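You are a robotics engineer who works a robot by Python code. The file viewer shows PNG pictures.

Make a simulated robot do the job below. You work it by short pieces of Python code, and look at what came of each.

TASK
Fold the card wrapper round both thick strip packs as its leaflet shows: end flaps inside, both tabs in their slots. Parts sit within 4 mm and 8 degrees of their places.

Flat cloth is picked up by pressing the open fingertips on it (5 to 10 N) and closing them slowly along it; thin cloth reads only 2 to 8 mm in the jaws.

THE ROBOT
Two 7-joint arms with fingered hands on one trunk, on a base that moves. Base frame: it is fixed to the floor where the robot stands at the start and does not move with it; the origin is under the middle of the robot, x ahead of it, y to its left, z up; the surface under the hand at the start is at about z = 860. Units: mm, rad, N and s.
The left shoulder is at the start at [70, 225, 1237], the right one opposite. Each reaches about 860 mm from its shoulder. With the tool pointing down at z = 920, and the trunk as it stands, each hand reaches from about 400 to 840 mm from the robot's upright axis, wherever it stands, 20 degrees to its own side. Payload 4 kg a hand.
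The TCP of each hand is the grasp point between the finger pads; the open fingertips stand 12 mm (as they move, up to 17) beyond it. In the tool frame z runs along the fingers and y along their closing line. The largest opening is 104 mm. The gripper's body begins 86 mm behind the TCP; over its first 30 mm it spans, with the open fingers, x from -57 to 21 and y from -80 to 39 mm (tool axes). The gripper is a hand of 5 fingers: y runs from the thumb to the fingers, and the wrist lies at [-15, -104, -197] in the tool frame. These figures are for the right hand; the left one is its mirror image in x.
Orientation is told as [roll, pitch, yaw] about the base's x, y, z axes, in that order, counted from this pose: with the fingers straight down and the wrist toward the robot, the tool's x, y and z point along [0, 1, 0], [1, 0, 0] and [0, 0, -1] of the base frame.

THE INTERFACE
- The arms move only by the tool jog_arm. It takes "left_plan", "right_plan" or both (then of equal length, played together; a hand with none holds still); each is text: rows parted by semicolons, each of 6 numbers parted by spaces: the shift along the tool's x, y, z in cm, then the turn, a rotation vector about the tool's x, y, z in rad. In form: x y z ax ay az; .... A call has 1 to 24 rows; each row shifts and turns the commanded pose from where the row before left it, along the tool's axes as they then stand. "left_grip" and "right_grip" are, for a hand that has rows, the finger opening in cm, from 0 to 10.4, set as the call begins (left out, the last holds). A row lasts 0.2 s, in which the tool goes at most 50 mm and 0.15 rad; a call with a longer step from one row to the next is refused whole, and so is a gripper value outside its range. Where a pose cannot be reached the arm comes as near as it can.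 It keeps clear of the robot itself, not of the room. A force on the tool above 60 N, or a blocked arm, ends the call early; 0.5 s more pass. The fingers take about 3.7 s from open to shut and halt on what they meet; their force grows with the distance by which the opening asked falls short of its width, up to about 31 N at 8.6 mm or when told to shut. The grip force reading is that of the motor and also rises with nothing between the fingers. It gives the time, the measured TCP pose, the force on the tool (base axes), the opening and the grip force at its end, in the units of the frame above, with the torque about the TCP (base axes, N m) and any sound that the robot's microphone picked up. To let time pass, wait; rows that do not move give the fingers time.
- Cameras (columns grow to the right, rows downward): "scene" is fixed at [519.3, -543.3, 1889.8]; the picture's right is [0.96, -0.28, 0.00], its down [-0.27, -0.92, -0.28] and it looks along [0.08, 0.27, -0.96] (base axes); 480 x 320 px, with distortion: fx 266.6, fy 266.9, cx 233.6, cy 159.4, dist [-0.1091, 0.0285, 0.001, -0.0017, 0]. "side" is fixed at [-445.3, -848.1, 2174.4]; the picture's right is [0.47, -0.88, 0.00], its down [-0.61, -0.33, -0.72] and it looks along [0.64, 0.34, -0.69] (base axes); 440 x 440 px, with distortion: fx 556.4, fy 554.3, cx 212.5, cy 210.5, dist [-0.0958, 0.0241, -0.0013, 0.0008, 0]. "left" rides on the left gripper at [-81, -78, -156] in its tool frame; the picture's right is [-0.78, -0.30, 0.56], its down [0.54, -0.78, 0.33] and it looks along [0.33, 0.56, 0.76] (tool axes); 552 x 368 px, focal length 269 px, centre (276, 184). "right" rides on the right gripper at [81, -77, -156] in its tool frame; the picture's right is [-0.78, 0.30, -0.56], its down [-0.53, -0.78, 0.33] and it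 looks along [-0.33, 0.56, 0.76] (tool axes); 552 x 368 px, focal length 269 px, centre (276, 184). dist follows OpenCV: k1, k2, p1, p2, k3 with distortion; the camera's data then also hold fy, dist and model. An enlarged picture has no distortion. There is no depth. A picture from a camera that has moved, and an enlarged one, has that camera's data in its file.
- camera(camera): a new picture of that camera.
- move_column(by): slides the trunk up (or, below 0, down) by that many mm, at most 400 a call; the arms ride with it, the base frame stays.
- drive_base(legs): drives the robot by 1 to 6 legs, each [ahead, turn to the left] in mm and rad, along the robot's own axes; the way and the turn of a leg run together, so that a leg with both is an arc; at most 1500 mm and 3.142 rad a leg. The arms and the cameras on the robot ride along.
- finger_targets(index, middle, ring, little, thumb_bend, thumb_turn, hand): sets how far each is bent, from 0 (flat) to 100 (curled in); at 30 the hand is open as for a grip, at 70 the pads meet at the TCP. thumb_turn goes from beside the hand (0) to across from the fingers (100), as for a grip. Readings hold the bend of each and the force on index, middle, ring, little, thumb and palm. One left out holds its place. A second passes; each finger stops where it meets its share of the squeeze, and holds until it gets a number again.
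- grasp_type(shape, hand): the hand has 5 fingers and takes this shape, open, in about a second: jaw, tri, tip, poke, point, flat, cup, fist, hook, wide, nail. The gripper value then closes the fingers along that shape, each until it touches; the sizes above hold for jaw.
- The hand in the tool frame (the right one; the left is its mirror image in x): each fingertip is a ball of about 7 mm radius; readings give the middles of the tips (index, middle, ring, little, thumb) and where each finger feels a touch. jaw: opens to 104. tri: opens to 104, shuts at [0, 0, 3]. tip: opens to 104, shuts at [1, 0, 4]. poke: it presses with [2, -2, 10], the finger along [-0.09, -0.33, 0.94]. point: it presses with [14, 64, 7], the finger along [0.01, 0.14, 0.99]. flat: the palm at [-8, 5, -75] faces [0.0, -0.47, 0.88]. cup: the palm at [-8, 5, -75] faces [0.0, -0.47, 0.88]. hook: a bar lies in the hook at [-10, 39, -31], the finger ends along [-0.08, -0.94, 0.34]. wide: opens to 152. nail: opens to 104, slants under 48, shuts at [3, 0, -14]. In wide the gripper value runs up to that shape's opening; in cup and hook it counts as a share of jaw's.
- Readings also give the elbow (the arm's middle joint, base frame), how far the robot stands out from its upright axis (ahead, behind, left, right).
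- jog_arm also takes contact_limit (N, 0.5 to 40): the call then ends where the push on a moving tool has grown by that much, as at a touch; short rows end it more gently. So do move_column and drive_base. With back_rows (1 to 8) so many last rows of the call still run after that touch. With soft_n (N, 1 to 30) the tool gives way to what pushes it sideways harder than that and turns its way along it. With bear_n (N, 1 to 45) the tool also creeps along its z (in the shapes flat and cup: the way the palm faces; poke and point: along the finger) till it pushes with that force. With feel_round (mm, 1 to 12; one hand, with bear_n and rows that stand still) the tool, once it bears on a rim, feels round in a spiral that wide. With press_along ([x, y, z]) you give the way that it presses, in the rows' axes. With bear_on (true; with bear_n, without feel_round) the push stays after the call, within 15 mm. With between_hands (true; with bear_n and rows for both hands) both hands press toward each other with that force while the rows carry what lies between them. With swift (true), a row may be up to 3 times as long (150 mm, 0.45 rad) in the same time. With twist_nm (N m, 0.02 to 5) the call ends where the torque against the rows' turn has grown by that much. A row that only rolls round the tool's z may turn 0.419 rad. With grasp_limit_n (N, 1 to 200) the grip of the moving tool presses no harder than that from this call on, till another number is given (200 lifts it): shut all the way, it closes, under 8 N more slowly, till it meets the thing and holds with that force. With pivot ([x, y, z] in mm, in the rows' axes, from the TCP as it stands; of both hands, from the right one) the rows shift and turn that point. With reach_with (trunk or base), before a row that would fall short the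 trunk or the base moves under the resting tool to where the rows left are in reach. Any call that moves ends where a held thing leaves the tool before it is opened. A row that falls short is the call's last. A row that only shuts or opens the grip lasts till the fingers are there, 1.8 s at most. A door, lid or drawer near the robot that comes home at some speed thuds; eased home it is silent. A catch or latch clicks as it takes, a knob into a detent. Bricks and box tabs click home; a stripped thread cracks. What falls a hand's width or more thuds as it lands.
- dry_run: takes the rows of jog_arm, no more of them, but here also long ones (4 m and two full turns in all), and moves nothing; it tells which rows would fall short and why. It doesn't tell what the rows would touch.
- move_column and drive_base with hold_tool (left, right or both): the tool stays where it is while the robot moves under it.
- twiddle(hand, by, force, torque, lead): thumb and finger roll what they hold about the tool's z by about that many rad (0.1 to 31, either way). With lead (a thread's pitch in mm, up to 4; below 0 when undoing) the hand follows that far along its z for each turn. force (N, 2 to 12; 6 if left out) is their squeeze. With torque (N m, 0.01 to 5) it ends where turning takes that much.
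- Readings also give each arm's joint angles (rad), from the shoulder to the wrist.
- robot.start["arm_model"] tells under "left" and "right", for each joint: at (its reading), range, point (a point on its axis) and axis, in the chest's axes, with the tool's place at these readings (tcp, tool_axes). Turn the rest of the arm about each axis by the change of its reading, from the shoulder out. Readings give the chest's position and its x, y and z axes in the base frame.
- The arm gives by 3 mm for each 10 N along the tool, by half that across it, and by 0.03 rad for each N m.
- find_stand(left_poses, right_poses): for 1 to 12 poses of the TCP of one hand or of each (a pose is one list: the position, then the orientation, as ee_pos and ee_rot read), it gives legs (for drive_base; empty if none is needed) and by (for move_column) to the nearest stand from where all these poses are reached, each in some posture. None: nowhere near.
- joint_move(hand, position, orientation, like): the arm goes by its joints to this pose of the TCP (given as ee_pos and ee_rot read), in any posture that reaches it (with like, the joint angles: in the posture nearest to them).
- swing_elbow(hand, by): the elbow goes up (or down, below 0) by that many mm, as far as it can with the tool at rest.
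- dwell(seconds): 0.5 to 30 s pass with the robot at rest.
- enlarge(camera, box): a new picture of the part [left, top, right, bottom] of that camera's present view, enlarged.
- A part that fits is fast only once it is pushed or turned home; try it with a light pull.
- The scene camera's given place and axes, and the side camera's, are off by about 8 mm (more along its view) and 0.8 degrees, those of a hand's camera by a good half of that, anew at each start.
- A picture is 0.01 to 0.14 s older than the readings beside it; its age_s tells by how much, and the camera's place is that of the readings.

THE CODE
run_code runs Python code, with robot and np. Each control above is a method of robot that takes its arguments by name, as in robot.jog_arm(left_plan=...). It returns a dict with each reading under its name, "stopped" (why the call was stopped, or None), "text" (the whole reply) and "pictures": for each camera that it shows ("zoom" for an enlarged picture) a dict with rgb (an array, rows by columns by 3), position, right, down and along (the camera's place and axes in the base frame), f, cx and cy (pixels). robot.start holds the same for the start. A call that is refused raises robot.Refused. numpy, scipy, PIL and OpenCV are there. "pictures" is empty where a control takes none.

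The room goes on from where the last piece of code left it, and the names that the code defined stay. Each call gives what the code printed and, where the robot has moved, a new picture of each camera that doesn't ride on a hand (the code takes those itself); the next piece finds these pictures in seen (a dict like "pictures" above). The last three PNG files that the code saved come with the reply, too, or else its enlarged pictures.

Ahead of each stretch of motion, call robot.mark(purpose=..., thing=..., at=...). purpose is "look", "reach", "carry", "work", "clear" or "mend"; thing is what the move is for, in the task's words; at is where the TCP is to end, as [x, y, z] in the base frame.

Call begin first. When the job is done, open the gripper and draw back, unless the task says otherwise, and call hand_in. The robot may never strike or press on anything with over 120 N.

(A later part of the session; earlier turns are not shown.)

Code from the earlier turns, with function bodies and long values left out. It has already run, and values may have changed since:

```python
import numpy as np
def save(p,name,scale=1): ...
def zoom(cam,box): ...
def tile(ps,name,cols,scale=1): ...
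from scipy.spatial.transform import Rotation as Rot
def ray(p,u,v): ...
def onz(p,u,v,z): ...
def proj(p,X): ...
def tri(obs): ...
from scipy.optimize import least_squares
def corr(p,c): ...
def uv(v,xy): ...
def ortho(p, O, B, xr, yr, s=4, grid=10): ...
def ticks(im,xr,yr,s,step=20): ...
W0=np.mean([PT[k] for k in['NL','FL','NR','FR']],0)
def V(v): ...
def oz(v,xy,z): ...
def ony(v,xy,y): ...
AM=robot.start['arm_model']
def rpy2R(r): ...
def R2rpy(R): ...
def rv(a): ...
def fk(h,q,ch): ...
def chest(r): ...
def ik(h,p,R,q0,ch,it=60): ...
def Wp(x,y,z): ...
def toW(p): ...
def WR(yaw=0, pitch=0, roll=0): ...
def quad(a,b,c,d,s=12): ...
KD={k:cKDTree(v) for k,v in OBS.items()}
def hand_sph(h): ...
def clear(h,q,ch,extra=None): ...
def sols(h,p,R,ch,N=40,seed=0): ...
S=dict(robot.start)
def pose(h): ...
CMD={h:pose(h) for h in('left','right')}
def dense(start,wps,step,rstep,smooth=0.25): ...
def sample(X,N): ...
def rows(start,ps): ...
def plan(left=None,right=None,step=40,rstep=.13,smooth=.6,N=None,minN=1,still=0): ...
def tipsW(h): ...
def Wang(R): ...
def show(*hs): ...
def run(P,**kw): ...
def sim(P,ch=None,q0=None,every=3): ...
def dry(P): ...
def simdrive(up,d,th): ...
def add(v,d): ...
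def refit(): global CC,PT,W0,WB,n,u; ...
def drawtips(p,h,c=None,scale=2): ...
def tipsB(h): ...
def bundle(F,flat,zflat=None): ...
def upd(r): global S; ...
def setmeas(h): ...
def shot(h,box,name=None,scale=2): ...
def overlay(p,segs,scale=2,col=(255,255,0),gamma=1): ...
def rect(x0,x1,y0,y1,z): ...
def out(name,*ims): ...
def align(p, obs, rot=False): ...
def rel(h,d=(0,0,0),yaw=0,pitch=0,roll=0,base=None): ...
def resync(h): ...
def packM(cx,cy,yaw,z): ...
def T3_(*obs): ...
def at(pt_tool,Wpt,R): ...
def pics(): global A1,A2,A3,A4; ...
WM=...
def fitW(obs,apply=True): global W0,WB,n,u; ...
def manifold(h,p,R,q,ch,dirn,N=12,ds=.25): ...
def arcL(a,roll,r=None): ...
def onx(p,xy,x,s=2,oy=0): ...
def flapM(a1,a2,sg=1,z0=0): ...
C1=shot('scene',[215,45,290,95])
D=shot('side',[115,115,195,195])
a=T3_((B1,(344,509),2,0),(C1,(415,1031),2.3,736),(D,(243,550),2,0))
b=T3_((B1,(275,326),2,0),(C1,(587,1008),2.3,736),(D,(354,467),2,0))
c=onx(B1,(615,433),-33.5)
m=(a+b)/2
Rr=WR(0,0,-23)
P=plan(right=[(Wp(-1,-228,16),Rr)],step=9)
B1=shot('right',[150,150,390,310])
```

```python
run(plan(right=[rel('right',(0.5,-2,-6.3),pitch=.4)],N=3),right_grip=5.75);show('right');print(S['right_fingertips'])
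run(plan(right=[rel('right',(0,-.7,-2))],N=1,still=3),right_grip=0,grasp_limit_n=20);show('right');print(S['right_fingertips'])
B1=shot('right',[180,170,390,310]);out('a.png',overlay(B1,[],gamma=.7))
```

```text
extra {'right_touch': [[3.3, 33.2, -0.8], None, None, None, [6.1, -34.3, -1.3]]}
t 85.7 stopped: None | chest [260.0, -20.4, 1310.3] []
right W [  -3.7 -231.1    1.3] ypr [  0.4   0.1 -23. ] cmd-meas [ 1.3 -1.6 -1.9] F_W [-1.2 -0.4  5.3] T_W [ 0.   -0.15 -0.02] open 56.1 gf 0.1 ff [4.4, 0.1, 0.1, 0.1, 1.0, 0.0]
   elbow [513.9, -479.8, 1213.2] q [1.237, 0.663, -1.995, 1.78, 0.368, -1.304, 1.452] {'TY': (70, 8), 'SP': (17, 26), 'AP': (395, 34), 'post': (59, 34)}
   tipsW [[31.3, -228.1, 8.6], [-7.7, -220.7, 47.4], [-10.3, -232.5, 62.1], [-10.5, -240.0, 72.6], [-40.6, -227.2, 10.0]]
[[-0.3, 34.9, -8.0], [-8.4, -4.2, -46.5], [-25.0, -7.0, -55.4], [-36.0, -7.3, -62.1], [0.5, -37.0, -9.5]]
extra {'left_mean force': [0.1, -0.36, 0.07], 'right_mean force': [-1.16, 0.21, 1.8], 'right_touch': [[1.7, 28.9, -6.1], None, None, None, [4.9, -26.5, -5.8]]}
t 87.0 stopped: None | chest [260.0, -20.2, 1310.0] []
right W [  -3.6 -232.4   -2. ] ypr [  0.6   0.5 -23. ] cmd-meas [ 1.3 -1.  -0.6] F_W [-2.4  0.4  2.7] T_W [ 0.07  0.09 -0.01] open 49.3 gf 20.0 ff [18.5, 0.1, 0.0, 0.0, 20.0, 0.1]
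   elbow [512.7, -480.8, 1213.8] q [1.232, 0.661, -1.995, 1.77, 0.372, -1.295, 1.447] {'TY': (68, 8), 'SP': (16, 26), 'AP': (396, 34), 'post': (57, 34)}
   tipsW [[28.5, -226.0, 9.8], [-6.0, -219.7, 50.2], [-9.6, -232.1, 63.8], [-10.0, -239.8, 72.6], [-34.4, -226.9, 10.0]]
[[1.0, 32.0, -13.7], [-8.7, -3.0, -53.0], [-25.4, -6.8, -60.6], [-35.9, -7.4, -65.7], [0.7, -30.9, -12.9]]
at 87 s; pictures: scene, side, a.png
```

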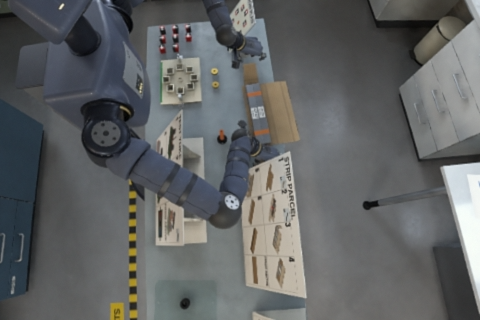

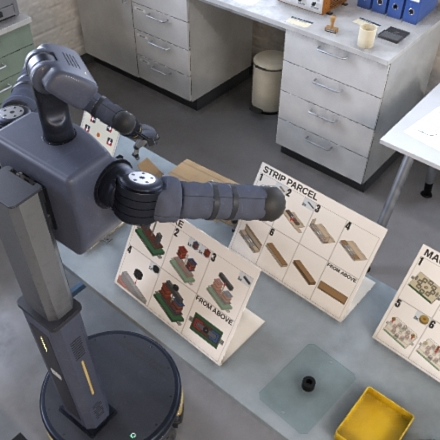

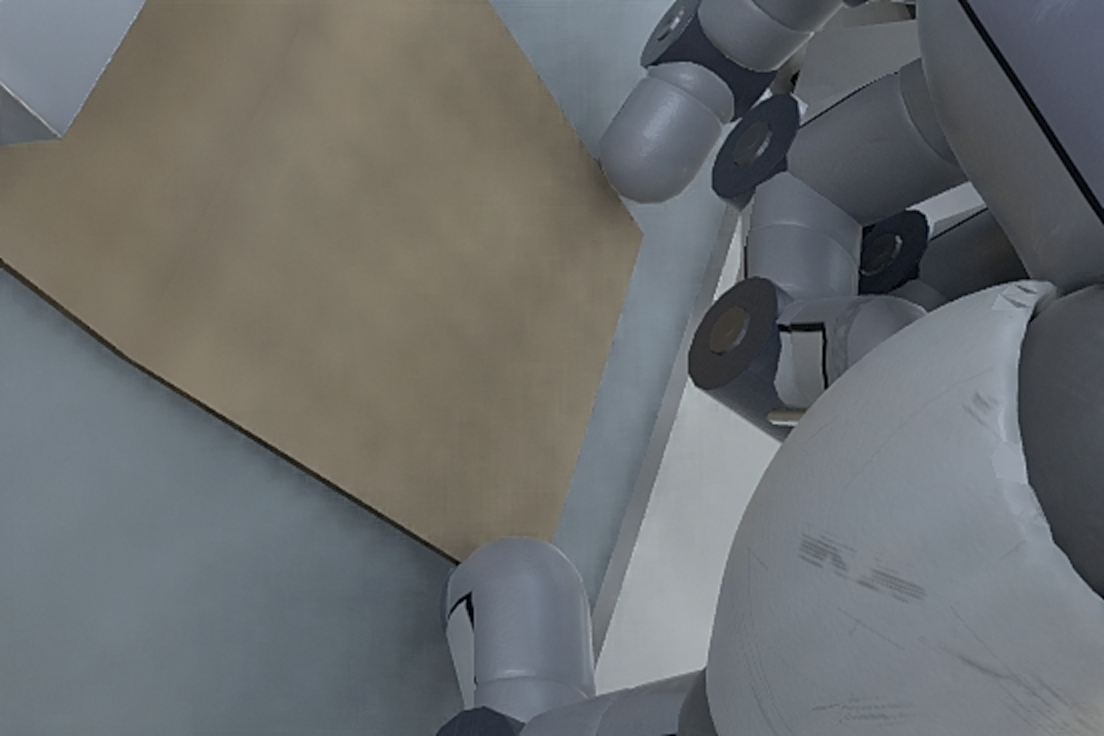

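```python
pinR=np.array([3.3,0,-6.]);RR_=79.8;zR=1.5;xR=-3.2
def arcR(a,roll,a2=0):
    y=23*np.cos(np.radians(a))+(RR_-23)*np.cos(np.radians(a+a2));z=23*np.sin(np.radians(a))+(RR_-23)*np.sin(np.radians(a+a2))
    return at(pinR,(xR,-148-y,zR+z),WR(0.3,0.3,roll))
PR=[rel('right',(0,0,-4)),rel('right',(0,0,-4))]+[arcR(a,-23-a) for a in(1,5,11,18,25,32,39)]+[arcR(a,-65) for a in(47,56,66,76,86,96)]+[arcR(100,-65,9),arcR(100,-65,18)]
P=plan(left=[(Wp(-15,195,105),WR(-90,-25))],N=13,still=len(PR)-13);P['right']=PR
sim(P,every=2);dry(P)
qL=np.array(S['left_joint angles'])
for p,R in P['left']: qL,e,a=ik('left',p,R,qL,chest(S))
old=CMD['left'];CMD['left']=P['left'][-1]
sim(plan(left=[(Wp(-10,160,35),WR(-90,-25)),(Wp(-10,70,75),WR(-90,-35)),(Wp(-10,0,17),WR(-90,-45)),(Wp(-70,0,35),WR(-90,-45))]),q0={'left':qL},every=1);CMD['left']=old
```

```text
left 0 [ -1. 200. 106.] [ 1.55  0.8  -2.06  2.05 -2.59  1.19 -1.7 ] 0.0 [ 641.  373. 1296.] {'TY': (224, 34), 'SP': (340, 34), 'AP': (82, 29), 'post': (221, 34)}
left 2 [ -3. 199. 106.] [ 1.58  0.86 -2.12  2.08 -2.68  1.02 -1.86] 0.0 [ 629.  389. 1302.] {'TY': (219, 34), 'SP': (368, 34), 'AP': (90, 29), 'post': (228, 34)}
left 4 [ -6. 198. 106.] [ 1.62  0.91 -2.18  2.09 -2.74  0.83 -2.04] 0.0 [ 618.  404. 1308.] {'TY': (229, 34), 'SP': (400, 34), 'AP': (95, 27), 'post': (246, 34)}
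left 6 [ -8. 197. 105.] [ 1.67  0.95 -2.25  2.08 -2.76  0.62 -2.23] 0.0 [ 609.  414. 1318.] {'TY': (251, 34), 'SP': (403, 30), 'AP': (93, 32), 'post': (271, 33)}
left 8 [-10. 197. 105.] [ 1.76  0.95 -2.37  2.04 -2.73  0.4  -2.43] 0.0 [ 606.  416. 1333.] {'TY': (281, 34), 'SP': (404, 30), 'AP': (83, 32), 'post': (278, 30)}
left 10 [-13. 196. 105.] [ 1.87  0.9  -2.52  1.99 -2.71  0.17 -2.59] 0.0 [ 612.  406. 1357.] {'TY': (315, 34), 'SP': (406, 30), 'AP': (75, 32), 'post': (275, 30)}
left 12 [-15. 195. 105.] [ 1.96  0.83 -2.55  1.94 -2.84 -0.06 -2.59] 61.9 [ 620.  388. 1383.] {'TY': (320, 30), 'SP': (382, 30), 'AP': (96, 32), 'post': (272, 30)}
left 14 [-15. 195. 105.] [ 1.96  0.83 -2.55  1.94 -2.84 -0.06 -2.59] 61.9 [ 620.  388. 1383.] {'TY': (320, 30), 'SP': (382, 30), 'AP': (96, 32), 'post': (272, 30)}
left 16 [-15. 195. 105.] [ 1.96  0.83 -2.55  1.94 -2.84 -0.06 -2.59] 61.9 [ 620.  388. 1383.] {'TY': (320, 30), 'SP': (382, 30), 'AP': (96, 32), 'post': (272, 30)}
right 0 [  -2. -233.   -7.] [ 1.22  0.66 -2.    1.76  0.36 -1.28  1.45] 0.0 [ 511. -480. 1210.] {'TY': (67, 8), 'SP': (14, 26), 'AP': (398, 34), 'post': (57, 34)}
right 2 [  -3. -233.   -1.] [ 1.23  0.66 -2.    1.77  0.37 -1.31  1.45] 0.0 [ 513. -479. 1212.] {'TY': (68, 8), 'SP': (16, 26), 'AP': (396, 34), 'post': (57, 34)}
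right 4 [  -3. -232.   14.] [ 1.26  0.56 -2.03  1.75  0.39 -1.49  1.39] 0.0 [ 535. -456. 1212.] {'TY': (72, 7), 'SP': (37, 26), 'AP': (377, 34), 'post': (56, 34)}
right 6 [  -3. -227.   34.] [ 1.27  0.42 -2.07  1.68  0.42 -1.71  1.31] 0.0 [ 562. -417. 1209.] {'TY': (73, 7), 'SP': (50, 32), 'AP': (354, 34), 'post': (57, 24)}
right 8 [  -3. -217.   52.] [ 1.26  0.27 -2.13  1.56  0.45 -1.89  1.22] 0.0 [ 582. -372. 1202.] {'TY': (71, 7), 'SP': (63, 32), 'AP': (337, 34), 'post': (50, 24)}
right 10 [  -3. -199.   68.] [ 1.27  0.21 -2.12  1.54  0.47 -1.96  1.18] 0.0 [ 589. -354. 1205.] {'TY': (73, 7), 'SP': (80, 32), 'AP': (320, 34), 'post': (65, 25)}
right 12 [  -3. -174.   79.] [ 1.29  0.15 -2.1   1.52  0.51 -1.99  1.17] 0.1 [ 596. -336. 1208.] {'TY': (76, 7), 'SP': (104, 32), 'AP': (295, 34), 'post': (78, 25)}
right 14 [  -3. -146.   81.] [ 1.3   0.06 -2.12  1.46  0.57 -1.99  1.19] 0.1 [ 604. -308. 1212.] {'TY': (78, 6), 'SP': (130, 11), 'AP': (268, 34), 'post': (91, 25)}
right 16 [  -3. -124.   75.] [ 1.28 -0.   -2.12  1.39  0.58 -1.98  1.18] 0.0 [ 604. -286. 1205.] {'TY': (72, 7), 'SP': (133, 11), 'AP': (246, 34), 'post': (91, 32)}
['left hand would fall short: row 13 (row 13: joint 3, 7 at its end (1 is at the shoulder); short by 1.0 mm and 0.122 rad; another posture of the arm reaches the last pose; with reach_with the robot looks for a place from which the rows are in reach)']
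left 0 [-13. 178.  73.] [ 1.78  0.81 -2.53  1.87 -2.84 -0.01 -2.64] 0.0 [ 633.  381. 1344.] {'TY': (324, 0), 'SP': (392, 30), 'AP': (77, 25), 'post': (254, 30)}
left 1 [-11. 159.  49.] [ 1.65  0.79 -2.42  1.83 -2.84  0.05 -2.69] 0.0 [ 641.  373. 1314.] {'TY': (324, 0), 'SP': (372, 30), 'AP': (82, 25), 'post': (234, 30)}
left 2 [-10. 131.  49.] [ 1.56  0.77 -2.31  1.86 -2.84  0.16 -2.74] 0.0 [ 644.  368. 1294.] {'TY': (303, 34), 'SP': (344, 30), 'AP': (106, 24), 'post': (209, 30)}
left 3 [-10.  98.  62.] [ 1.48  0.76 -2.17  1.91 -2.84  0.3  -2.8 ] 0.0 [ 645.  363. 1275.] {'TY': (272, 34), 'SP': (311, 30), 'AP': (137, 24), 'post': (180, 30)}
left 4 [-10.  66.  64.] [ 1.31  0.74 -1.97  1.92 -2.84  0.43 -2.93] 0.0 [ 641.  357. 1236.] {'TY': (245, 34), 'SP': (279, 30), 'AP': (156, 20), 'post': (153, 30)}
left 5 [-10.  37.  47.] [ 1.09  0.69 -1.78  1.89 -2.84  0.53 -2.98] 14.1 [ 629.  344. 1183.] {'TY': (214, 34), 'SP': (248, 30), 'AP': (161, 19), 'post': (122, 30)}
left 6 [-15.  12.  29.] [ 0.93  0.62 -1.66  1.85 -2.84  0.6  -2.98] 35.7 [ 614.  328. 1141.] {'TY': (181, 34), 'SP': (220, 30), 'AP': (168, 18), 'post': (90, 30)}
left 7 [-36.   1.  26.] [ 0.84  0.6  -1.61  1.91 -2.84  0.68 -2.98] 52.7 [ 600.  326. 1121.] {'TY': (151, 34), 'SP': (208, 30), 'AP': (182, 17), 'post': (58, 30)}
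left 8 [-70.  -0.  35.] [ 0.79  0.63 -1.61  2.04 -2.84  0.79 -2.98] 66.4 [ 589.  334. 1113.] {'TY': (126, 34), 'SP': (215, 30), 'AP': (201, 16), 'post': (39, 30)}
at 87 s; pictures: scene, side
```

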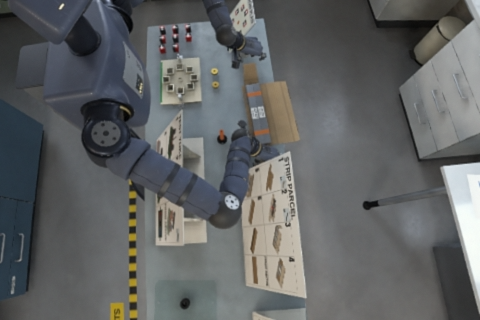

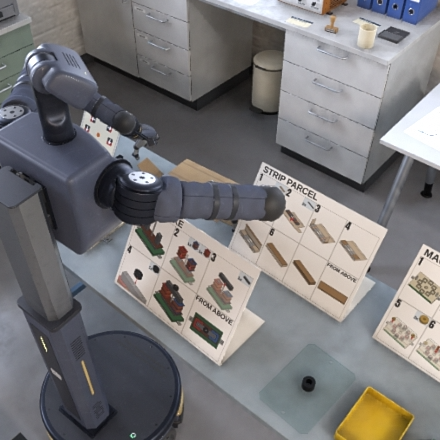

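```python
ch=chest(S);q0=np.array(S['left_joint angles'])
tgtL=(Wp(-15,185,110),WR(-90,-25))
def lowest(h,q,ch):
    p,R,_,_=fk(h,q,ch);L=hand_sph(h);X=toW(p+L[:,:3]@R.T);i=(X[:,2]-L[:,3]).argmin();return X[i].round(),L[i,3]
for seed in([1.3,.9,-1.7,1.95,0.3,-.3,.5],[1.0,.9,-1.3,1.95,-0.5,-.5,1.],[1.6,.9,-2.1,1.95,0.3,-.3,.5]):
    qL,e,a=ik('left',*tgtL,seed,ch);print('\n',qL,e,fk('left',qL,ch)[2][3])
    for t in np.linspace(0,1,9):
        q=q0+(qL-q0)*t;f=fk('left',q,ch);print(toW(f[0]).round(),Wang(f[1]).round(),clear('left',q,ch),lowest('left',q,ch))
    old=CMD['left'];CMD['left']=tgtL
    sim(plan(left=[(Wp(-10,160,35),WR(-90,-25)),(Wp(-10,70,75),WR(-90,-35)),(Wp(-10,0,17),WR(-90,-45)),(Wp(-70,0,35),WR(-90,-45)),(Wp(-10,60,50),WR(0))]),q0={'left':qL},every=3);CMD['left']=old
```

```text
(335, 34), 'AP': (85, 29), 'post': (247, 32)} (array([-32., 222., 144.]), np.float64(20.0))
[-101.  138.   86.] [ 47.  24. -32.] {'TY': (274, 32), 'SP': (357, 34), 'AP': (114, 29), 'post': (216, 32)} (array([-85., 208., 127.]), np.float64(20.0))
[-118.  104.  107.] [ 80.  17. -54.] {'TY': (251, 32), 'SP': (356, 32), 'AP': (148, 28), 'post': (201, 32)} (array([-93., 169., 133.]), np.float64(20.0))
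[-109.   78.  133.] [110.  -0. -66.] {'TY': (253, 32), 'SP': (345, 32), 'AP': (104, 34), 'post': (208, 32)} (array([-113.,  151.,  146.]), np.float64(20.0))
[-79.  70. 153.] [139. -21. -66.] {'TY': (226, 29), 'SP': (350, 32), 'AP': (70, 34), 'post': (199, 29)} (array([-116.,  133.,  166.]), np.float64(20.0))
[-42.  82. 162.] [176. -38. -52.] {'TY': (231, 29), 'SP': (340, 29), 'AP': (89, 34), 'post': (206, 29)} (array([-100.,  120.,  188.]), np.float64(20.0))
[-11. 110. 161.] [-136.  -41.  -26.] {'TY': (274, 30), 'SP': (342, 29), 'AP': (129, 25), 'post': (231, 30)} (array([-13., 168., 198.]), np.float64(14.0))
[  7. 149. 153.] [-92. -30.  -5.] {'TY': (312, 30), 'SP': (373, 30), 'AP': (107, 32), 'post': (265, 30)} (array([-14., 204., 188.]), np.float64(14.0))
left 0 [-13. 172.  74.] [ 1.78  0.8  -2.52  1.88  0.42 -0.    0.38] 0.0 [ 636.  378. 1344.] {'TY': (324, 0), 'SP': (386, 30), 'AP': (81, 25), 'post': (249, 30)}
left 3 [-10.  90.  64.] [ 1.45  0.75 -2.14  1.92  0.29 -0.33  0.34] 0.0 [ 646.  361. 1270.] {'TY': (265, 34), 'SP': (303, 30), 'AP': (144, 24), 'post': (174, 30)}
left 6 [-22.   6.  25.] [ 1.08  0.57 -1.89  1.84 -0.11 -0.61  0.39] 0.0 [ 639.  311. 1170.] {'TY': (198, 24), 'SP': (217, 30), 'AP': (166, 17), 'post': (94, 30)}
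left 9 [-63.   7.  37.] [ 0.97  0.6  -1.82  2.   -0.16 -0.84  0.49] 0.0 [ 621.  320. 1146.] {'TY': (151, 34), 'SP': (215, 30), 'AP': (190, 16), 'post': (66, 30)}
left 12 [-50.  20.  40.] [ 0.89  0.58 -1.68  1.99 -0.09 -1.01  0.69] 0.0 [ 611.  318. 1129.] {'TY': (125, 34), 'SP': (224, 30), 'AP': (191, 16), 'post': (92, 28)}
left 15 [-37.  33.  43.] [ 0.84  0.56 -1.55  1.97  0.01 -1.17  0.89] 0.0 [ 604.  311. 1116.] {'TY': (121, 34), 'SP': (240, 30), 'AP': (188, 16), 'post': (81, 33)}
left 18 [-23.  47.  47.] [ 0.8   0.52 -1.41  1.92  0.13 -1.31  1.08] 0.0 [ 600.  302. 1106.] {'TY': (140, 34), 'SP': (236, 34), 'AP': (184, 16), 'post': (92, 33)}
left 21 [-10.  60.  50.] [ 0.76  0.49 -1.26  1.86  0.26 -1.43  1.26] 0.0 [ 597.  293. 1098.] {'TY': (181, 24), 'SP': (222, 34), 'AP': (176, 16), 'post': (134, 34)}

 [ 1.963  0.813 -2.546  1.949  0.233  0.039  0.629] 53.6615252491388 [ 623.218  383.501 1384.62 ]
[ -0. 201. 105.] [-0. -0. 12.] {'TY': (231, 34), 'SP': (330, 34), 'AP': (78, 29), 'post': (222, 34)} (array([-53., 192., 149.]), np.float64(14.0))
[-52. 173.  83.] [19. 15. -8.] {'TY': (256, 34), 'SP': (336, 34), 'AP': (83, 29), 'post': (248, 32)} (array([-28., 222., 145.]), np.float64(20.0))
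[-91. 141.  85.] [ 48.  21. -31.] {'TY': (280, 32), 'SP': (359, 34), 'AP': (109, 29), 'post': (219, 32)} (array([-79., 211., 127.]), np.float64(20.0))
[-107.  110.  102.] [ 80.  14. -52.] {'TY': (261, 32), 'SP': (359, 32), 'AP': (140, 28), 'post': (206, 32)} (array([-85., 175., 131.]), np.float64(20.0))
[-99.  88. 124.] [109.  -3. -63.] {'TY': (265, 32), 'SP': (350, 32), 'AP': (98, 34), 'post': (213, 32)} (array([-107.,  160.,  141.]), np.float64(20.0))
[-74.  82. 142.] [139. -22. -63.] {'TY': (237, 29), 'SP': (358, 32), 'AP': (65, 34), 'post': (202, 29)} (array([-113.,  143.,  159.]), np.float64(20.0))
[-42.  92. 152.] [177. -38. -48.] {'TY': (239, 29), 'SP': (345, 29), 'AP': (87, 34), 'post': (206, 29)} (array([-100.,  128.,  180.]), np.float64(20.0))
[-13. 118. 153.] [-135.  -41.  -23.] {'TY': (277, 29), 'SP': (346, 29), 'AP': (125, 25), 'post': (231, 30)} (array([-15., 175., 191.]), np.float64(14.0))
[  5. 153. 148.] [-92. -29.  -5.] {'TY': (314, 30), 'SP': (376, 30), 'AP': (103, 32), 'post': (265, 30)} (array([-15., 208., 184.]), np.float64(14.0))
left 0 [-13. 172.  74.] [ 1.78  0.8  -2.53  1.88  0.21 -0.    0.6 ] 0.0 [ 636.  378. 1344.] {'TY': (324, 0), 'SP': (386, 30), 'AP': (81, 25), 'post': (249, 30)}
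left 3 [-10.  90.  64.] [ 1.53  0.71 -2.24  1.92  0.12 -0.31  0.56] 0.0 [ 654.  350. 1287.] {'TY': (265, 34), 'SP': (303, 30), 'AP': (144, 24), 'post': (174, 30)}
left 6 [-22.   6.  25.] [ 1.19  0.54 -2.03  1.84 -0.18 -0.62  0.58] 0.0 [ 655.  298. 1193.] {'TY': (198, 24), 'SP': (217, 30), 'AP': (166, 17), 'post': (94, 30)}
left 9 [-63.   7.  37.] [ 1.1   0.56 -1.98  2.   -0.19 -0.86  0.65] 0.0 [ 643.  307. 1173.] {'TY': (151, 34), 'SP': (215, 30), 'AP': (186, 16), 'post': (66, 30)}
left 12 [-50.  20.  40.] [ 1.03  0.56 -1.84  1.99 -0.09 -1.02  0.84] 0.0 [ 633.  308. 1156.] {'TY': (125, 34), 'SP': (224, 30), 'AP': (187, 16), 'post': (92, 28)}
left 15 [-37.  33.  43.] [ 0.97  0.55 -1.71  1.97  0.03 -1.17  1.02] 0.0 [ 627.  305. 1144.] {'TY': (121, 34), 'SP': (240, 30), 'AP': (184, 15), 'post': (81, 33)}
left 18 [-23.  47.  47.] [ 0.93  0.53 -1.57  1.92  0.18 -1.29  1.21] 0.0 [ 623.  301. 1135.] {'TY': (140, 34), 'SP': (236, 34), 'AP': (180, 16), 'post': (92, 33)}
left 21 [-10.  60.  50.] [ 0.9   0.52 -1.43  1.86  0.33 -1.4   1.39] 0.0 [ 620.  297. 1128.] {'TY': (181, 24), 'SP': (222, 34), 'AP': (172, 16), 'post': (134, 34)}

 [ 1.968  0.81  -2.546  1.95   0.352  0.04   0.512] 57.04934563680365 [ 623.479  382.651 1385.899]
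[ -0. 201. 105.] [-0. -0. 12.] {'TY': (231, 34), 'SP': (330, 34), 'AP': (78, 29), 'post': (222, 34)} (array([-53., 192., 149.]), np.float64(14.0))
[-55. 173.  83.] [18. 16. -8.] {'TY': (255, 34), 'SP': (335, 34), 'AP': (84, 29), 'post': (248, 32)} (array([-30., 222., 144.]), np.float64(20.0))
[-96. 140.  86.] [ 47.  22. -32.] {'TY': (277, 32), 'SP': (358, 34), 'AP': (112, 29), 'post': (217, 32)} (array([-82., 209., 127.]), np.float64(20.0))
[-113.  107.  105.] [ 80.  15. -53.] {'TY': (255, 32), 'SP': (357, 32), 'AP': (145, 28), 'post': (203, 32)} (array([-89., 171., 132.]), np.float64(20.0))
[-104.   83.  129.] [110.  -1. -65.] {'TY': (259, 32), 'SP': (347, 32), 'AP': (101, 34), 'post': (210, 32)} (array([-110.,  155.,  143.]), np.float64(20.0))
[-77.  75. 148.] [139. -21. -64.] {'TY': (231, 29), 'SP': (354, 32), 'AP': (68, 34), 'post': (200, 29)} (array([-115.,  137.,  163.]), np.float64(20.0))
[-42.  86. 157.] [177. -38. -50.] {'TY': (235, 29), 'SP': (342, 29), 'AP': (88, 34), 'post': (206, 29)} (array([-101.,  124.,  184.]), np.float64(20.0))
[-12. 114. 157.] [-135.  -41.  -25.] {'TY': (275, 30), 'SP': (343, 29), 'AP': (127, 25), 'post': (231, 30)} (array([-14., 171., 195.]), np.float64(14.0))
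[  6. 151. 150.] [-92. -29.  -5.] {'TY': (313, 30), 'SP': (374, 30), 'AP': (105, 32), 'post': (265, 30)} (array([-14., 206., 186.]), np.float64(14.0))
left 0 [-13. 172.  74.] [ 1.78  0.8  -2.53  1.88  0.33 -0.    0.48] 0.0 [ 636.  378. 1344.] {'TY': (324, 0), 'SP': (386, 30), 'AP': (81, 25), 'post': (249, 30)}
left 3 [-10.  90.  64.] [ 1.49  0.73 -2.19  1.92  0.22 -0.32  0.44] 0.0 [ 650.  356. 1278.] {'TY': (265, 34), 'SP': (303, 30), 'AP': (144, 24), 'post': (174, 30)}
left 6 [-22.   6.  25.] [ 1.13  0.56 -1.95  1.84 -0.14 -0.61  0.47] 0.0 [ 646.  306. 1180.] {'TY': (198, 24), 'SP': (217, 30), 'AP': (166, 17), 'post': (94, 30)}
left 9 [-63.   7.  37.] [ 1.03  0.58 -1.89  2.   -0.17 -0.85  0.56] 0.0 [ 631.  315. 1158.] {'TY': (151, 34), 'SP': (215, 30), 'AP': (188, 16), 'post': (66, 30)}
left 12 [-50.  20.  40.] [ 0.95  0.58 -1.75  1.99 -0.09 -1.01  0.76] 0.0 [ 621.  314. 1141.] {'TY': (125, 34), 'SP': (224, 30), 'AP': (189, 16), 'post': (92, 28)}
left 15 [-37.  33.  43.] [ 0.9   0.56 -1.62  1.97  0.02 -1.17  0.95] 0.0 [ 615.  309. 1128.] {'TY': (121, 34), 'SP': (240, 30), 'AP': (186, 16), 'post': (81, 33)}
left 18 [-23.  47.  47.] [ 0.86  0.53 -1.48  1.92  0.15 -1.3   1.14] 0.0 [ 610.  302. 1119.] {'TY': (140, 34), 'SP': (236, 34), 'AP': (182, 16), 'post': (92, 33)}
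left 21 [-10.  60.  50.] [ 0.82  0.5  -1.34  1.86  0.29 -1.42  1.32] 0.0 [ 607.  295. 1111.] {'TY': (181, 24), 'SP': (222, 34), 'AP': (174, 16), 'post': (134, 34)}
at 87 s; pictures: none, as the robot has not moved
```

```python
def ik2(h,p,R,seed,ch,w=(1,0,0,0,0,0,0)):
    lo,hi=np.array(AM[h]['range']).T;seed=np.array(seed,float)
    def res(q):
        pp,RR,_,_=fk(h,q,ch);return np.r_[(p-pp)/300,Rot.from_matrix(R@RR.T).as_rotvec(),(q-seed)*np.array(w)*.05]
    o=least_squares(res,seed,bounds=(lo+.02,hi-.02));return o.x,np.abs(o.fun[:6]).max()
def minclear(h,qs,ch):
    cl=[clear(h,q,ch) for q in qs];return {k:min(c[k] for c in cl) for k in KD}
def sim(P,ch=None,q0=None,every=None):
    for h,v in P.items():
        q=np.array(q0[h] if q0 else S[h+'_joint angles']);c=ch or chest(S);qs=[];es=[]
        for p,R in v:
            q,e,a=ik(h,p,R,q,c);qs.append(q);es.append(e)
        qs=np.array(qs);print(h,len(v),'rows err',round(max(es),1),'qmin',qs.min(0).round(2),'qmax',qs.max(0).round(2),'elbow end',fk(h,q,c)[2][3].round(),minclear(h,qs,c))
    return q
tgtL=(Wp(-15,185,100),WR(-90,-25))
for q1 in(1.3,1.45):
    qL,e=ik2('left',*tgtL,[q1,1.,-1.7,1.95,1.3,-.4,-.5],ch);print(qL,e,fk('left',qL,ch)[2][3])
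    qs=[q0+(qL-q0)*t for t in np.linspace(0,1,9)];print(minclear('left',qs,ch),[toW(fk('left',q,ch)[0]).round().tolist() for q in qs])
    old=CMD['left'];CMD['left']=tgtL
    sim(plan(left=[(Wp(-10,160,35),WR(-90,-25)),(Wp(-10,70,75),WR(-90,-35)),(Wp(-10,0,17),WR(-90,-45)),(Wp(-70,0,35),WR(-90,-45)),(Wp(-10,60,50),WR(0))]),q0={'left':qL});CMD['left']=old
```

```text
[ 1.3    1.08  -1.773  1.924  1.493 -0.46  -0.946] 2.0588070507680336e-09 [ 574.02   442.075 1259.985]
{'TY': (203, 32), 'SP': (318, 29), 'AP': (62, 34), 'post': (180, 29)} [[-0.0, 201.0, 105.0], [-86.0, 148.0, 79.0], [-136.0, 80.0, 112.0], [-127.0, 27.0, 174.0], [-66.0, 15.0, 227.0], [8.0, 47.0, 238.0], [55.0, 106.0, 203.0], [46.0, 160.0, 145.0], [-15.0, 185.0, 100.0]]
left 22 rows err 0.0 qmin [ 0.38  0.26 -1.8   1.83 -0.07 -1.49 -0.89] qmax [ 1.24  1.01 -0.77  2.    1.4  -0.36  0.82] elbow end [ 508.  241. 1016.] {'TY': (119, 34), 'SP': (212, 30), 'AP': (79, 25), 'post': (62, 30)}
[ 1.45   1.058 -1.962  1.924  1.534 -0.38  -0.935] 7.599965101690031e-13 [ 583.711  437.103 1281.044]
{'TY': (205, 32), 'SP': (322, 29), 'AP': (62, 34), 'post': (181, 29)} [[-0.0, 201.0, 105.0], [-87.0, 155.0, 78.0], [-140.0, 91.0, 107.0], [-134.0, 38.0, 165.0], [-78.0, 20.0, 216.0], [-5.0, 46.0, 229.0], [44.0, 101.0, 198.0], [40.0, 157.0, 144.0], [-15.0, 185.0, 100.0]]
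left 22 rows err 0.0 qmin [ 0.42  0.3  -1.99  1.83 -0.07 -1.49 -0.85] qmax [ 1.39  0.98 -0.82  2.    1.43 -0.28  0.87] elbow end [ 519.  251. 1024.] {'TY': (119, 34), 'SP': (212, 30), 'AP': (79, 25), 'post': (62, 30)}
at 87 s; pictures: none, as the robot has not moved
```

```python
tgtL=(Wp(-5,175,105),WR(-90,-38,-15))
for q1 in(1.3,1.45,1.6):
    qL,e=ik2('left',*tgtL,[q1,1.,-1.9,1.95,.5,-.4,0],ch);print(qL,e,fk('left',qL,ch)[2][3])
    qs=[q0+(qL-q0)*t for t in np.linspace(0,1,9)];print(minclear('left',qs,ch),[toW(fk('left',q,ch)[0]).round().tolist() for q in qs])
    old=CMD['left'];CMD['left']=tgtL
    sim(plan(left=[(Wp(5,195,55),WR(-90,-38,-15)),(Wp(0,90,70),WR(-90,-40,-8)),(Wp(-10,0,17),WR(-90,-45)),(Wp(-70,0,35),WR(-90,-45)),(Wp(-10,60,50),WR(0))]),q0={'left':qL});CMD['left']=old
```

```text
[ 1.3    1.13  -1.951  1.913  0.475  0.088 -0.026] 3.5010996173982663e-10 [ 560.152  453.115 1260.731]
{'TY': (229, 29), 'SP': (330, 34), 'AP': (55, 34), 'post': (193, 29)} [[-0.0, 201.0, 105.0], [-68.0, 174.0, 73.0], [-117.0, 134.0, 74.0], [-136.0, 95.0, 98.0], [-123.0, 70.0, 128.0], [-86.0, 68.0, 149.0], [-44.0, 90.0, 152.0], [-13.0, 129.0, 135.0], [-5.0, 175.0, 105.0]]
left 22 rows err 0.0 qmin [ 0.37  0.26 -1.9   1.8  -0.07 -1.49 -0.17] qmax [ 1.19  1.1  -0.76  2.    0.48  0.14  0.8 ] elbow end [ 505.  239. 1015.] {'TY': (119, 34), 'SP': (212, 30), 'AP': (56, 26), 'post': (61, 30)}
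[ 1.45   1.096 -2.143  1.914  1.029  0.143 -0.532] 3.864405092220598e-13 [ 572.706  446.234 1279.302]
{'TY': (214, 29), 'SP': (330, 34), 'AP': (64, 34), 'post': (195, 29)} [[-0.0, 201.0, 105.0], [-82.0, 178.0, 70.0], [-144.0, 137.0, 77.0], [-166.0, 92.0, 110.0], [-146.0, 61.0, 149.0], [-97.0, 57.0, 173.0], [-44.0, 83.0, 171.0], [-9.0, 127.0, 144.0], [-5.0, 175.0, 105.0]]
left 22 rows err 0.0 qmin [ 0.11 -0.06 -2.17  1.8  -0.26 -1.43 -0.84] qmax [ 1.4   1.05 -0.42  2.    1.09  0.22  0.4 ] elbow end [429. 151. 988.] {'TY': (119, 34), 'SP': (212, 30), 'AP': (56, 26), 'post': (61, 30)}
[ 1.6    1.038 -2.346  1.914  1.297  0.234 -0.74 ] 2.5674268044895143e-10 [ 587.984  434.82  1301.317]
{'TY': (207, 29), 'SP': (330, 34), 'AP': (70, 34), 'post': (195, 30)} [[-0.0, 201.0, 105.0], [-89.0, 184.0, 69.0], [-158.0, 144.0, 77.0], [-185.0, 98.0, 114.0], [-165.0, 63.0, 154.0], [-112.0, 55.0, 179.0], [-52.0, 79.0, 176.0], [-12.0, 125.0, 147.0], [-5.0, 175.0, 105.0]]
left 22 rows err 49.6 qmin [ 0.07 -0.18 -2.5   1.8   1.25  0.21 -2.98] qmax [ 1.55  0.98 -0.33  2.01  2.84  1.4  -0.7 ] elbow end [409. 118. 991.] {'TY': (130, 34), 'SP': (208, 30), 'AP': (56, 26), 'post': (61, 30)}
at 87 s; pictures: none, as the robot has not moved
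```

```python
for pit,rol in((-30,0),(-30,-6),(-34,-8)):
    tg=(Wp(-5,180,90),WR(-90,pit,rol))
    qL,e=ik2('left',*tg,[1.5,1.,-2.2,1.92,.15,-.1,0.4],ch,w=(0,0,0,0,1,0,0));print(pit,rol,qL,round(e,4),fk('left',qL,ch)[2][3].round())
    old=CMD['left'];CMD['left']=tg
    sim(plan(left=[(Wp(5,195,50),WR(-90,pit,rol-5)),(Wp(0,90,70),WR(-90,-38,-5)),(Wp(-10,0,17),WR(-90,-45))]),q0={'left':qL});CMD['left']=old
```

```text
-30 0 [ 1.783  0.872 -2.486  1.919  0.15  -0.05   0.561] 0.0 [ 622.  397. 1341.]
left 7 rows err 0.0 qmin [ 1.1   0.53 -2.33  1.78 -0.16 -0.58  0.46] qmax [ 1.59  0.93 -1.93  1.9   0.09  0.02  0.52] elbow end [ 645.  299. 1171.] {'TY': (203, 24), 'SP': (212, 30), 'AP': (61, 25), 'post': (98, 28)}
-30 -6 [ 1.673  0.963 -2.365  1.885  0.15   0.044  0.507] 0.0 [ 606.  418. 1316.]
left 7 rows err 0.0 qmin [ 1.05  0.55 -2.19  1.78 -0.12 -0.58  0.37] qmax [ 1.47  0.99 -1.86  1.89  0.12  0.12  0.45] elbow end [ 637.  304. 1159.] {'TY': (203, 24), 'SP': (212, 30), 'AP': (50, 25), 'post': (98, 28)}
-34 -8 [ 1.521  1.043 -2.199  1.902  0.15   0.021  0.386] 0.0 [ 587.  435. 1289.]
left 7 rows err 0.0 qmin [ 1.01  0.56 -2.02  1.78 -0.09 -0.57  0.31] qmax [ 1.31  1.05 -1.81  1.89  0.12  0.11  0.34] elbow end [ 631.  307. 1152.] {'TY': (203, 24), 'SP': (212, 30), 'AP': (53, 25), 'post': (98, 28)}
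at 87 s; pictures: none, as the robot has not moved
```

```python
tgtL=(Wp(-5,180,90),WR(-90,-30,-3))
qL,e=ik2('left',*tgtL,[1.7,.92,-2.4,1.9,.15,0,0.53],ch,w=(0,0,0,0,1,0,0))
qs=[q0+(qL-q0)*t for t in np.linspace(0,1,9)];print(qL,minclear('left',qs,ch),[toW(fk('left',q,ch)[0]).round().tolist() for q in qs])
tl=np.array(S['left_fingertips'])
print([ (toW(fk('left',q,ch)[0]+tl[[0,4]]@fk('left',q,ch)[1].T)).round().tolist() for q in [q0+(qL-q0)*t for t in(.05,.1,.15,.2,.3,.9,1)]])
```

```text
[ 1.731  0.92  -2.428  1.902  0.15  -0.004  0.532] {'TY': (231, 34), 'SP': (330, 34), 'AP': (49, 34), 'post': (200, 29)} [[-0.0, 201.0, 105.0], [-55.0, 176.0, 77.0], [-95.0, 144.0, 74.0], [-111.0, 113.0, 86.0], [-102.0, 93.0, 104.0], [-75.0, 90.0, 115.0], [-43.0, 107.0, 117.0], [-17.0, 139.0, 107.0], [-5.0, 180.0, 90.0]]
[[[16.0, 196.0, 86.0], [-64.0, 187.0, 95.0]], [[-7.0, 190.0, 71.0], [-84.0, 172.0, 90.0]], [[-30.0, 182.0, 60.0], [-100.0, 156.0, 90.0]], [[-51.0, 173.0, 53.0], [-113.0, 140.0, 93.0]], [[-86.0, 152.0, 49.0], [-123.0, 109.0, 107.0]], [[-30.0, 111.0, 100.0], [3.0, 184.0, 108.0]], [[-5.0, 141.0, 92.0], [-5.0, 221.0, 88.0]]]
at 87 s; pictures: none, as the robot has not moved
```

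```python
robot.mark(purpose='reach',thing='left end flap',at=tgtL[0].tolist())
upd(robot.joint_move(hand='left',position=tgtL[0].tolist(),orientation=R2rpy(tgtL[1]).tolist(),like=qL.tolist()));CMD['left']=tgtL;show()
assert not S['stopped'] and S['right_grasp_force']>15
robot.mark(purpose='work',thing='right end flap',at=PR[-1][0].tolist())
run({'right':PR[:6]});show('right')
B1=shot('right',[60,130,390,350]);out('a.png',overlay(B1,flapM(18,0,-1,1.5),gamma=.7))
```

```text
extra {'right_touch': [[2.1, 29.2, -5.7], None, None, None, [5.2, -27.1, -6.1]]}
t 90.8 stopped: None | chest [258.3, -21.1, 1313.8] []
left W [ -4.1 178.9  90.5] ypr [-90.1 -29.8  -3.1] cmd-meas [-0.9  1.1 -0.5] F_W [ 0.4 -0.5  0.2] T_W [ 0.01 -0.02  0.  ] open 66.1 gf 0.1 ff [0.0, 0.1, 0.0, 0.0, 0.0, 0.1]
   elbow [616.5, 407.6, 1331.3] q [1.714, 0.918, -2.419, 1.892, 0.117, -0.002, 0.56] {'TY': (326, 0), 'SP': (397, 30), 'AP': (77, 32), 'post': (261, 30)}
   tipsW [[-4.4, 139.5, 92.2], [-20.0, 184.5, 135.6], [-10.3, 189.6, 151.8], [-3.7, 191.1, 161.5], [-4.5, 220.3, 88.7]]
right W [  -3.5 -232.4   -2. ] ypr [  0.6   0.5 -23. ] cmd-meas [ 1.2 -1.  -0.6] F_W [-1.6 -0.2  3.2] T_W [0.02 0.08 0.01] open 49.3 gf 20.1 ff [18.6, 0.0, 0.1, 0.0, 20.1, 0.1]
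   elbow [510.0, -479.1, 1211.7] q [1.223, 0.656, -1.998, 1.756, 0.367, -1.286, 1.452] {'TY': (70, 8), 'SP': (15, 26), 'AP': (398, 34), 'post': (56, 34)}
   tipsW [[28.6, -226.0, 9.8], [-6.0, -218.3, 55.6], [-7.1, -229.8, 68.2], [-7.5, -238.6, 77.3], [-34.3, -226.9, 10.0]]
extra {'right_touch': [[2.5, 28.6, -5.9], None, None, None, [4.7, -27.1, -6.8]]}
t 92.5 stopped: None | chest [259.8, -20.8, 1314.0] []
right W [  -3.2 -227.8   24. ] ypr [  0.4   0.5 -40.9] cmd-meas [ 0.  -2.5 -0.2] F_W [ 2.8 -0.5 -1.2] T_W [-0.05 -0.01  0.  ] open 49.8 gf 20.2 ff [19.0, 0.0, 0.1, 0.0, 16.6, 0.1]
   elbow [550.0, -438.0, 1213.6] q [1.26, 0.482, -2.054, 1.71, 0.408, -1.607, 1.356] {'TY': (76, 7), 'SP': (45, 32), 'AP': (364, 34), 'post': (59, 34)}
   tipsW [[28.9, -218.1, 33.3], [-5.8, -196.7, 74.5], [-7.0, -203.8, 90.0], [-7.4, -209.4, 101.4], [-34.0, -218.8, 33.6]]
at 92 s; pictures: scene, side, a.png
```

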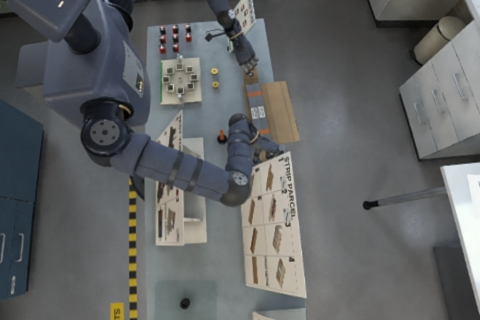

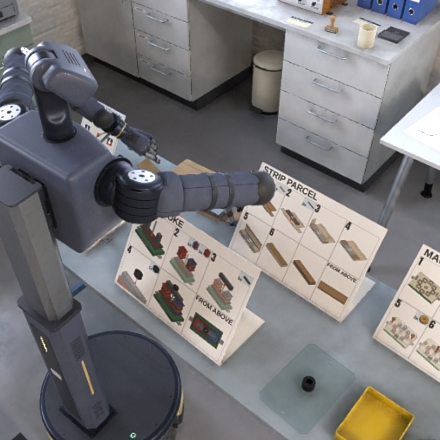

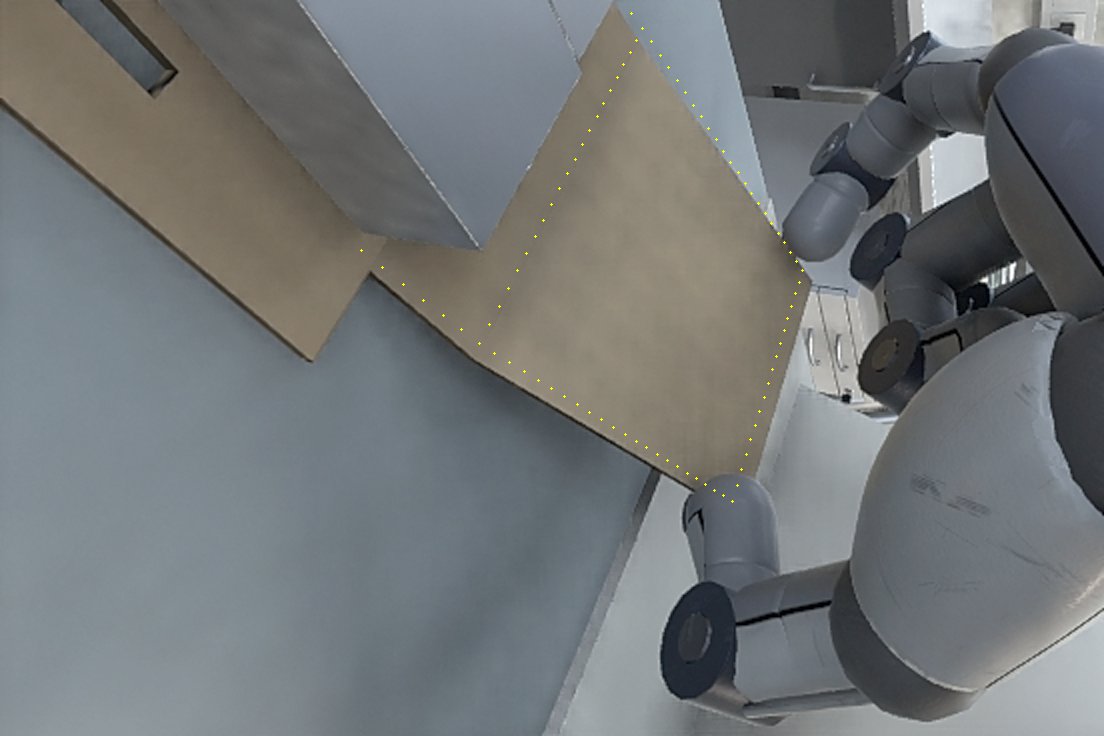

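```python
xR=-2.3
PR=[arcR(a,-23-a) for a in(25,32,39)]+[arcR(a,-65) for a in(47,56,66,76,86,95)]+[arcR(98,-65,9)]
run({'right':PR});show('right')
B1=shot('right',[60,130,390,350]);out('a.png',overlay(B1,flapM(98,9,-1,1.5),gamma=.7))
```

```text
extra {'stopped in row 9 (right hand)': 'the held thing left the tool; the commanded pose is now the measured one'}
STOP stopped in row 9 (right hand): the held thing left the tool; the commanded pose is now the measured one
t 94.5 stopped: stopped in row 9 (right hand): the held thing left the tool; the commanded pose is now the measured one | chest [259.6, -20.9, 1315.5] []
right W [  -1.5 -152.5   81. ] ypr [  0.4   0.4 -65.1] cmd-meas [0. 0. 0.] F_W [ 0.2 -0.8  0.3] T_W [0.01 0.01 0.04] open 18.1 gf 0.1 ff [0.0, 0.0, 0.1, 0.0, 0.0, 0.0]
   elbow [600.8, -315.0, 1202.7] q [1.251, 0.096, -2.072, 1.457, 0.49, -2.0, 1.141] {'TY': (73, 7), 'SP': (125, 32), 'AP': (274, 34), 'post': (88, 25)}
   tipsW [[12.2, -139.4, 83.3], [-5.3, -112.7, 109.1], [-8.1, -113.0, 127.3], [-8.1, -111.7, 139.7], [-18.9, -137.8, 85.5]]
at 95 s; pictures: scene, side, a.png
```

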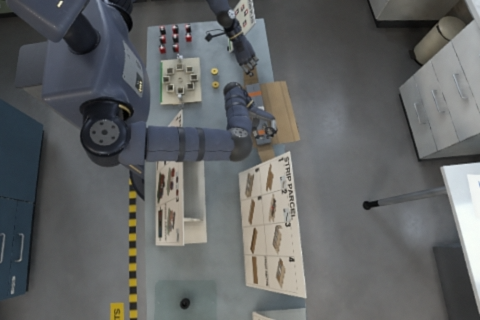

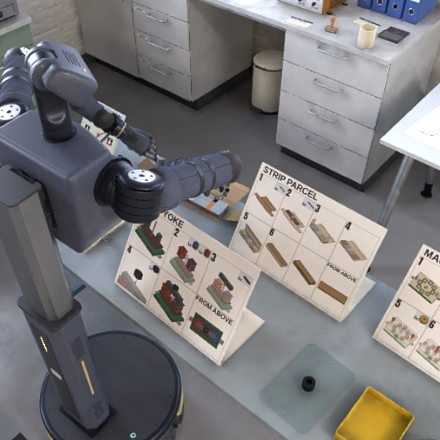

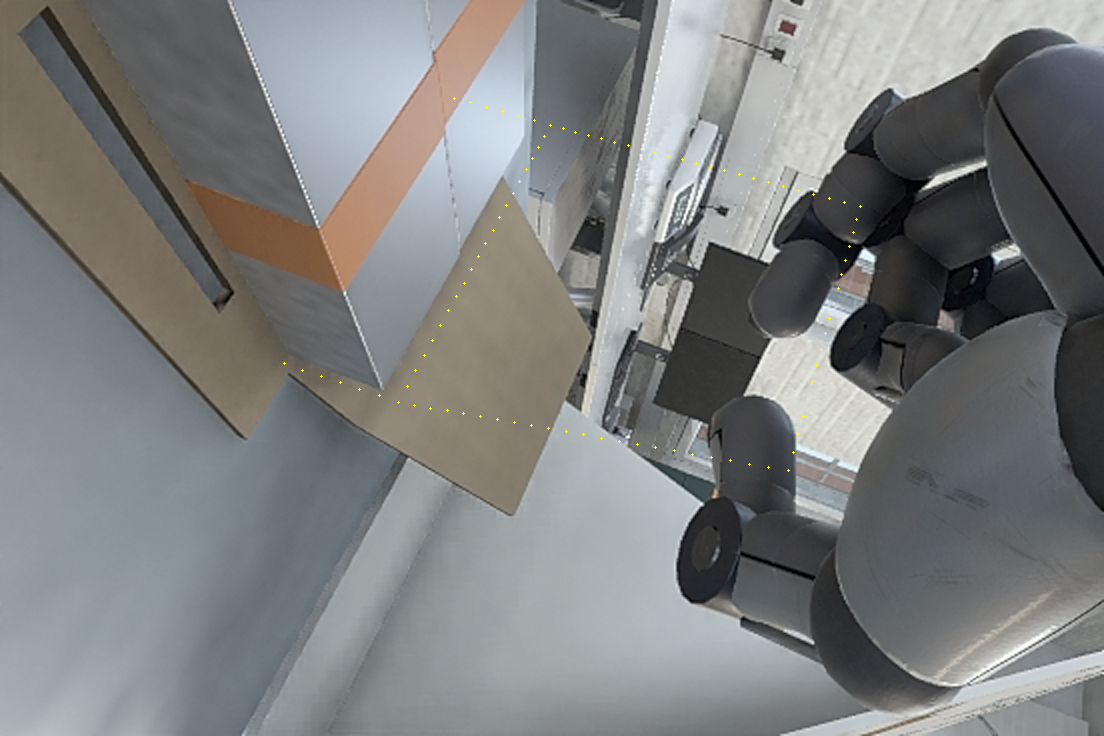

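```python
B1c=align(B1,[(np.array((246,437))/2,WM['B']),(np.array((289,374))/2,WM['rootR']),(np.array((226,301))/2,WM['sR2']),(np.array((33,20))/2,WM['sR1'])])
def fitflap(obs,sg):
    def res(x):
        m=flapM(x[0],x[1],sg);pts={'c':m[0][1],'n':m[1][1],'f':m[2][1]}
        return np.concatenate([proj(p,Wp(*pts[k]))-np.array([xy[0],xy[1]-oy])/s for p,s,oy,k,xy in obs])
    o=least_squares(res,[30,0]);print(o.x,o.fun.round(1),np.round(flapM(*o.x,sg)[1][1],1));return o.x
fitflap([(B1c,2,0,'n',(513,516)),(B1c,2,0,'f',(591,338)),(B1c,2,0,'c',(364,430))],-1)
C1=shot('scene',[225,120,300,175]);out('a.png',overlay(C1,flapM(20,0,-1),2.3))
```

```text
align [ 0.758  2.664 -1.68  -0.    -0.001  0.001] 5.4
[31.002 -7.609] [ 0.1 -0.5  0.2 -0.5  0.2 -1.1] [ -27.  -231.    39.6]
at 95 s; pictures: a.png
```

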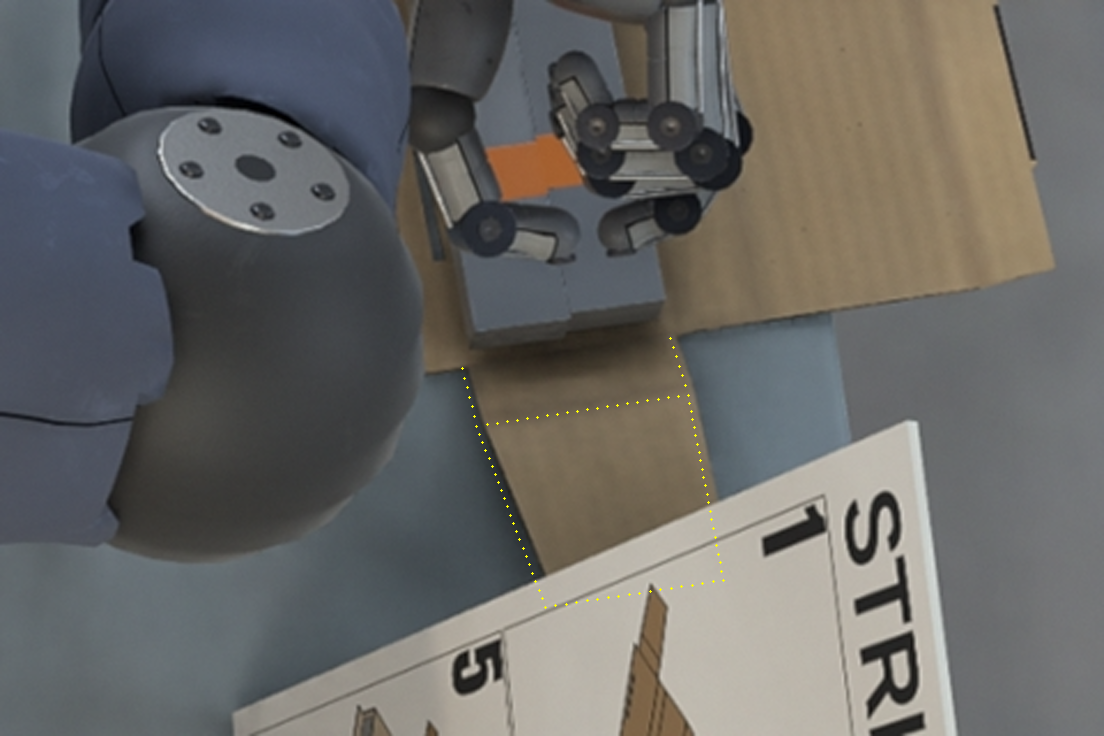

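```python
robot.mark(purpose='reach',thing='right end flap',at=Wp(-15,-225,15).tolist())
upd(robot.grasp_type(shape='hook',hand='right'))
robot.mark(purpose='reach',thing='left end flap',at=Wp(0,195,45).tolist())
upd(robot.grasp_type(shape='wide',hand='left'));show()
for h in('left','right'): print(S[h+'_fingertips'],S[h+'_bend'])
C1=shot('scene',[205,95,305,162]);C2=shot('scene',[195,25,300,95]);B1=shot('right',None);B2=shot('left',None)
out('a.png',overlay(C1,[],2.3),overlay(C2,[],2.3));out('b.png',overlay(B1,[]),overlay(B2,flapM(35,0)))
```

```text
t 97.5 stopped: None | chest [259.7, -21.3, 1315.5] []
left W [ -3.5 178.5  90. ] ypr [-90.1 -30.   -3. ] cmd-meas [-1.5  1.5  0. ] F_W [ 0.1 -0.2  0.1] T_W [-0.01  0.02 -0.03] open 148.5 gf 0.0 ff [0.0, 0.1, 0.1, 0.1, 0.1, 0.0]
   elbow [616.5, 407.6, 1331.3] q [1.71, 0.916, -2.417, 1.89, 0.115, -0.002, 0.559] {'TY': (326, 0), 'SP': (396, 30), 'AP': (77, 32), 'post': (261, 30)}
   tipsW [[-15.9, 96.8, 103.2], [0.1, 98.1, 110.2], [13.6, 102.0, 119.2], [21.3, 111.9, 141.8], [-10.0, 261.3, 97.2]]
right W [  -1.2 -152.9   81. ] ypr [  0.4   0.4 -65.1] cmd-meas [-0.3  0.5  0. ] F_W [1.  0.3 0.3] T_W [-0.01 -0.    0.02] open 39.9 gf 0.0 ff [0.0, 0.0, 0.0, 0.0, 0.0, 0.0]
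   elbow [597.5, -322.2, 1202.5] q [1.251, 0.096, -2.072, 1.459, 0.49, -2.0, 1.141] {'TY': (73, 7), 'SP': (125, 32), 'AP': (274, 34), 'post': (87, 25)}
   tipsW [[32.9, -134.3, 80.5], [35.7, -147.9, 94.4], [30.9, -151.0, 111.9], [21.2, -145.4, 135.4], [47.3, -94.1, 53.1]]
[[-6.1, 82.3, -13.9], [11.3, 81.3, -12.0], [27.6, 77.9, -13.2], [45.8, 69.1, -29.4], [0.0, -82.3, -13.2]] [15.0, 17.0, 17.0, 13.0, 0.0, 100.0]
[[8.1, 34.1, -16.9], [-10.3, 36.8, -10.4], [-27.4, 31.8, -15.0], [-46.3, 21.9, -29.9], [49.7, 48.6, -41.9]] [60.0, 52.0, 57.0, 67.0, 76.0, 13.0]
at 98 s; pictures: scene, side, a.png, b.png
```

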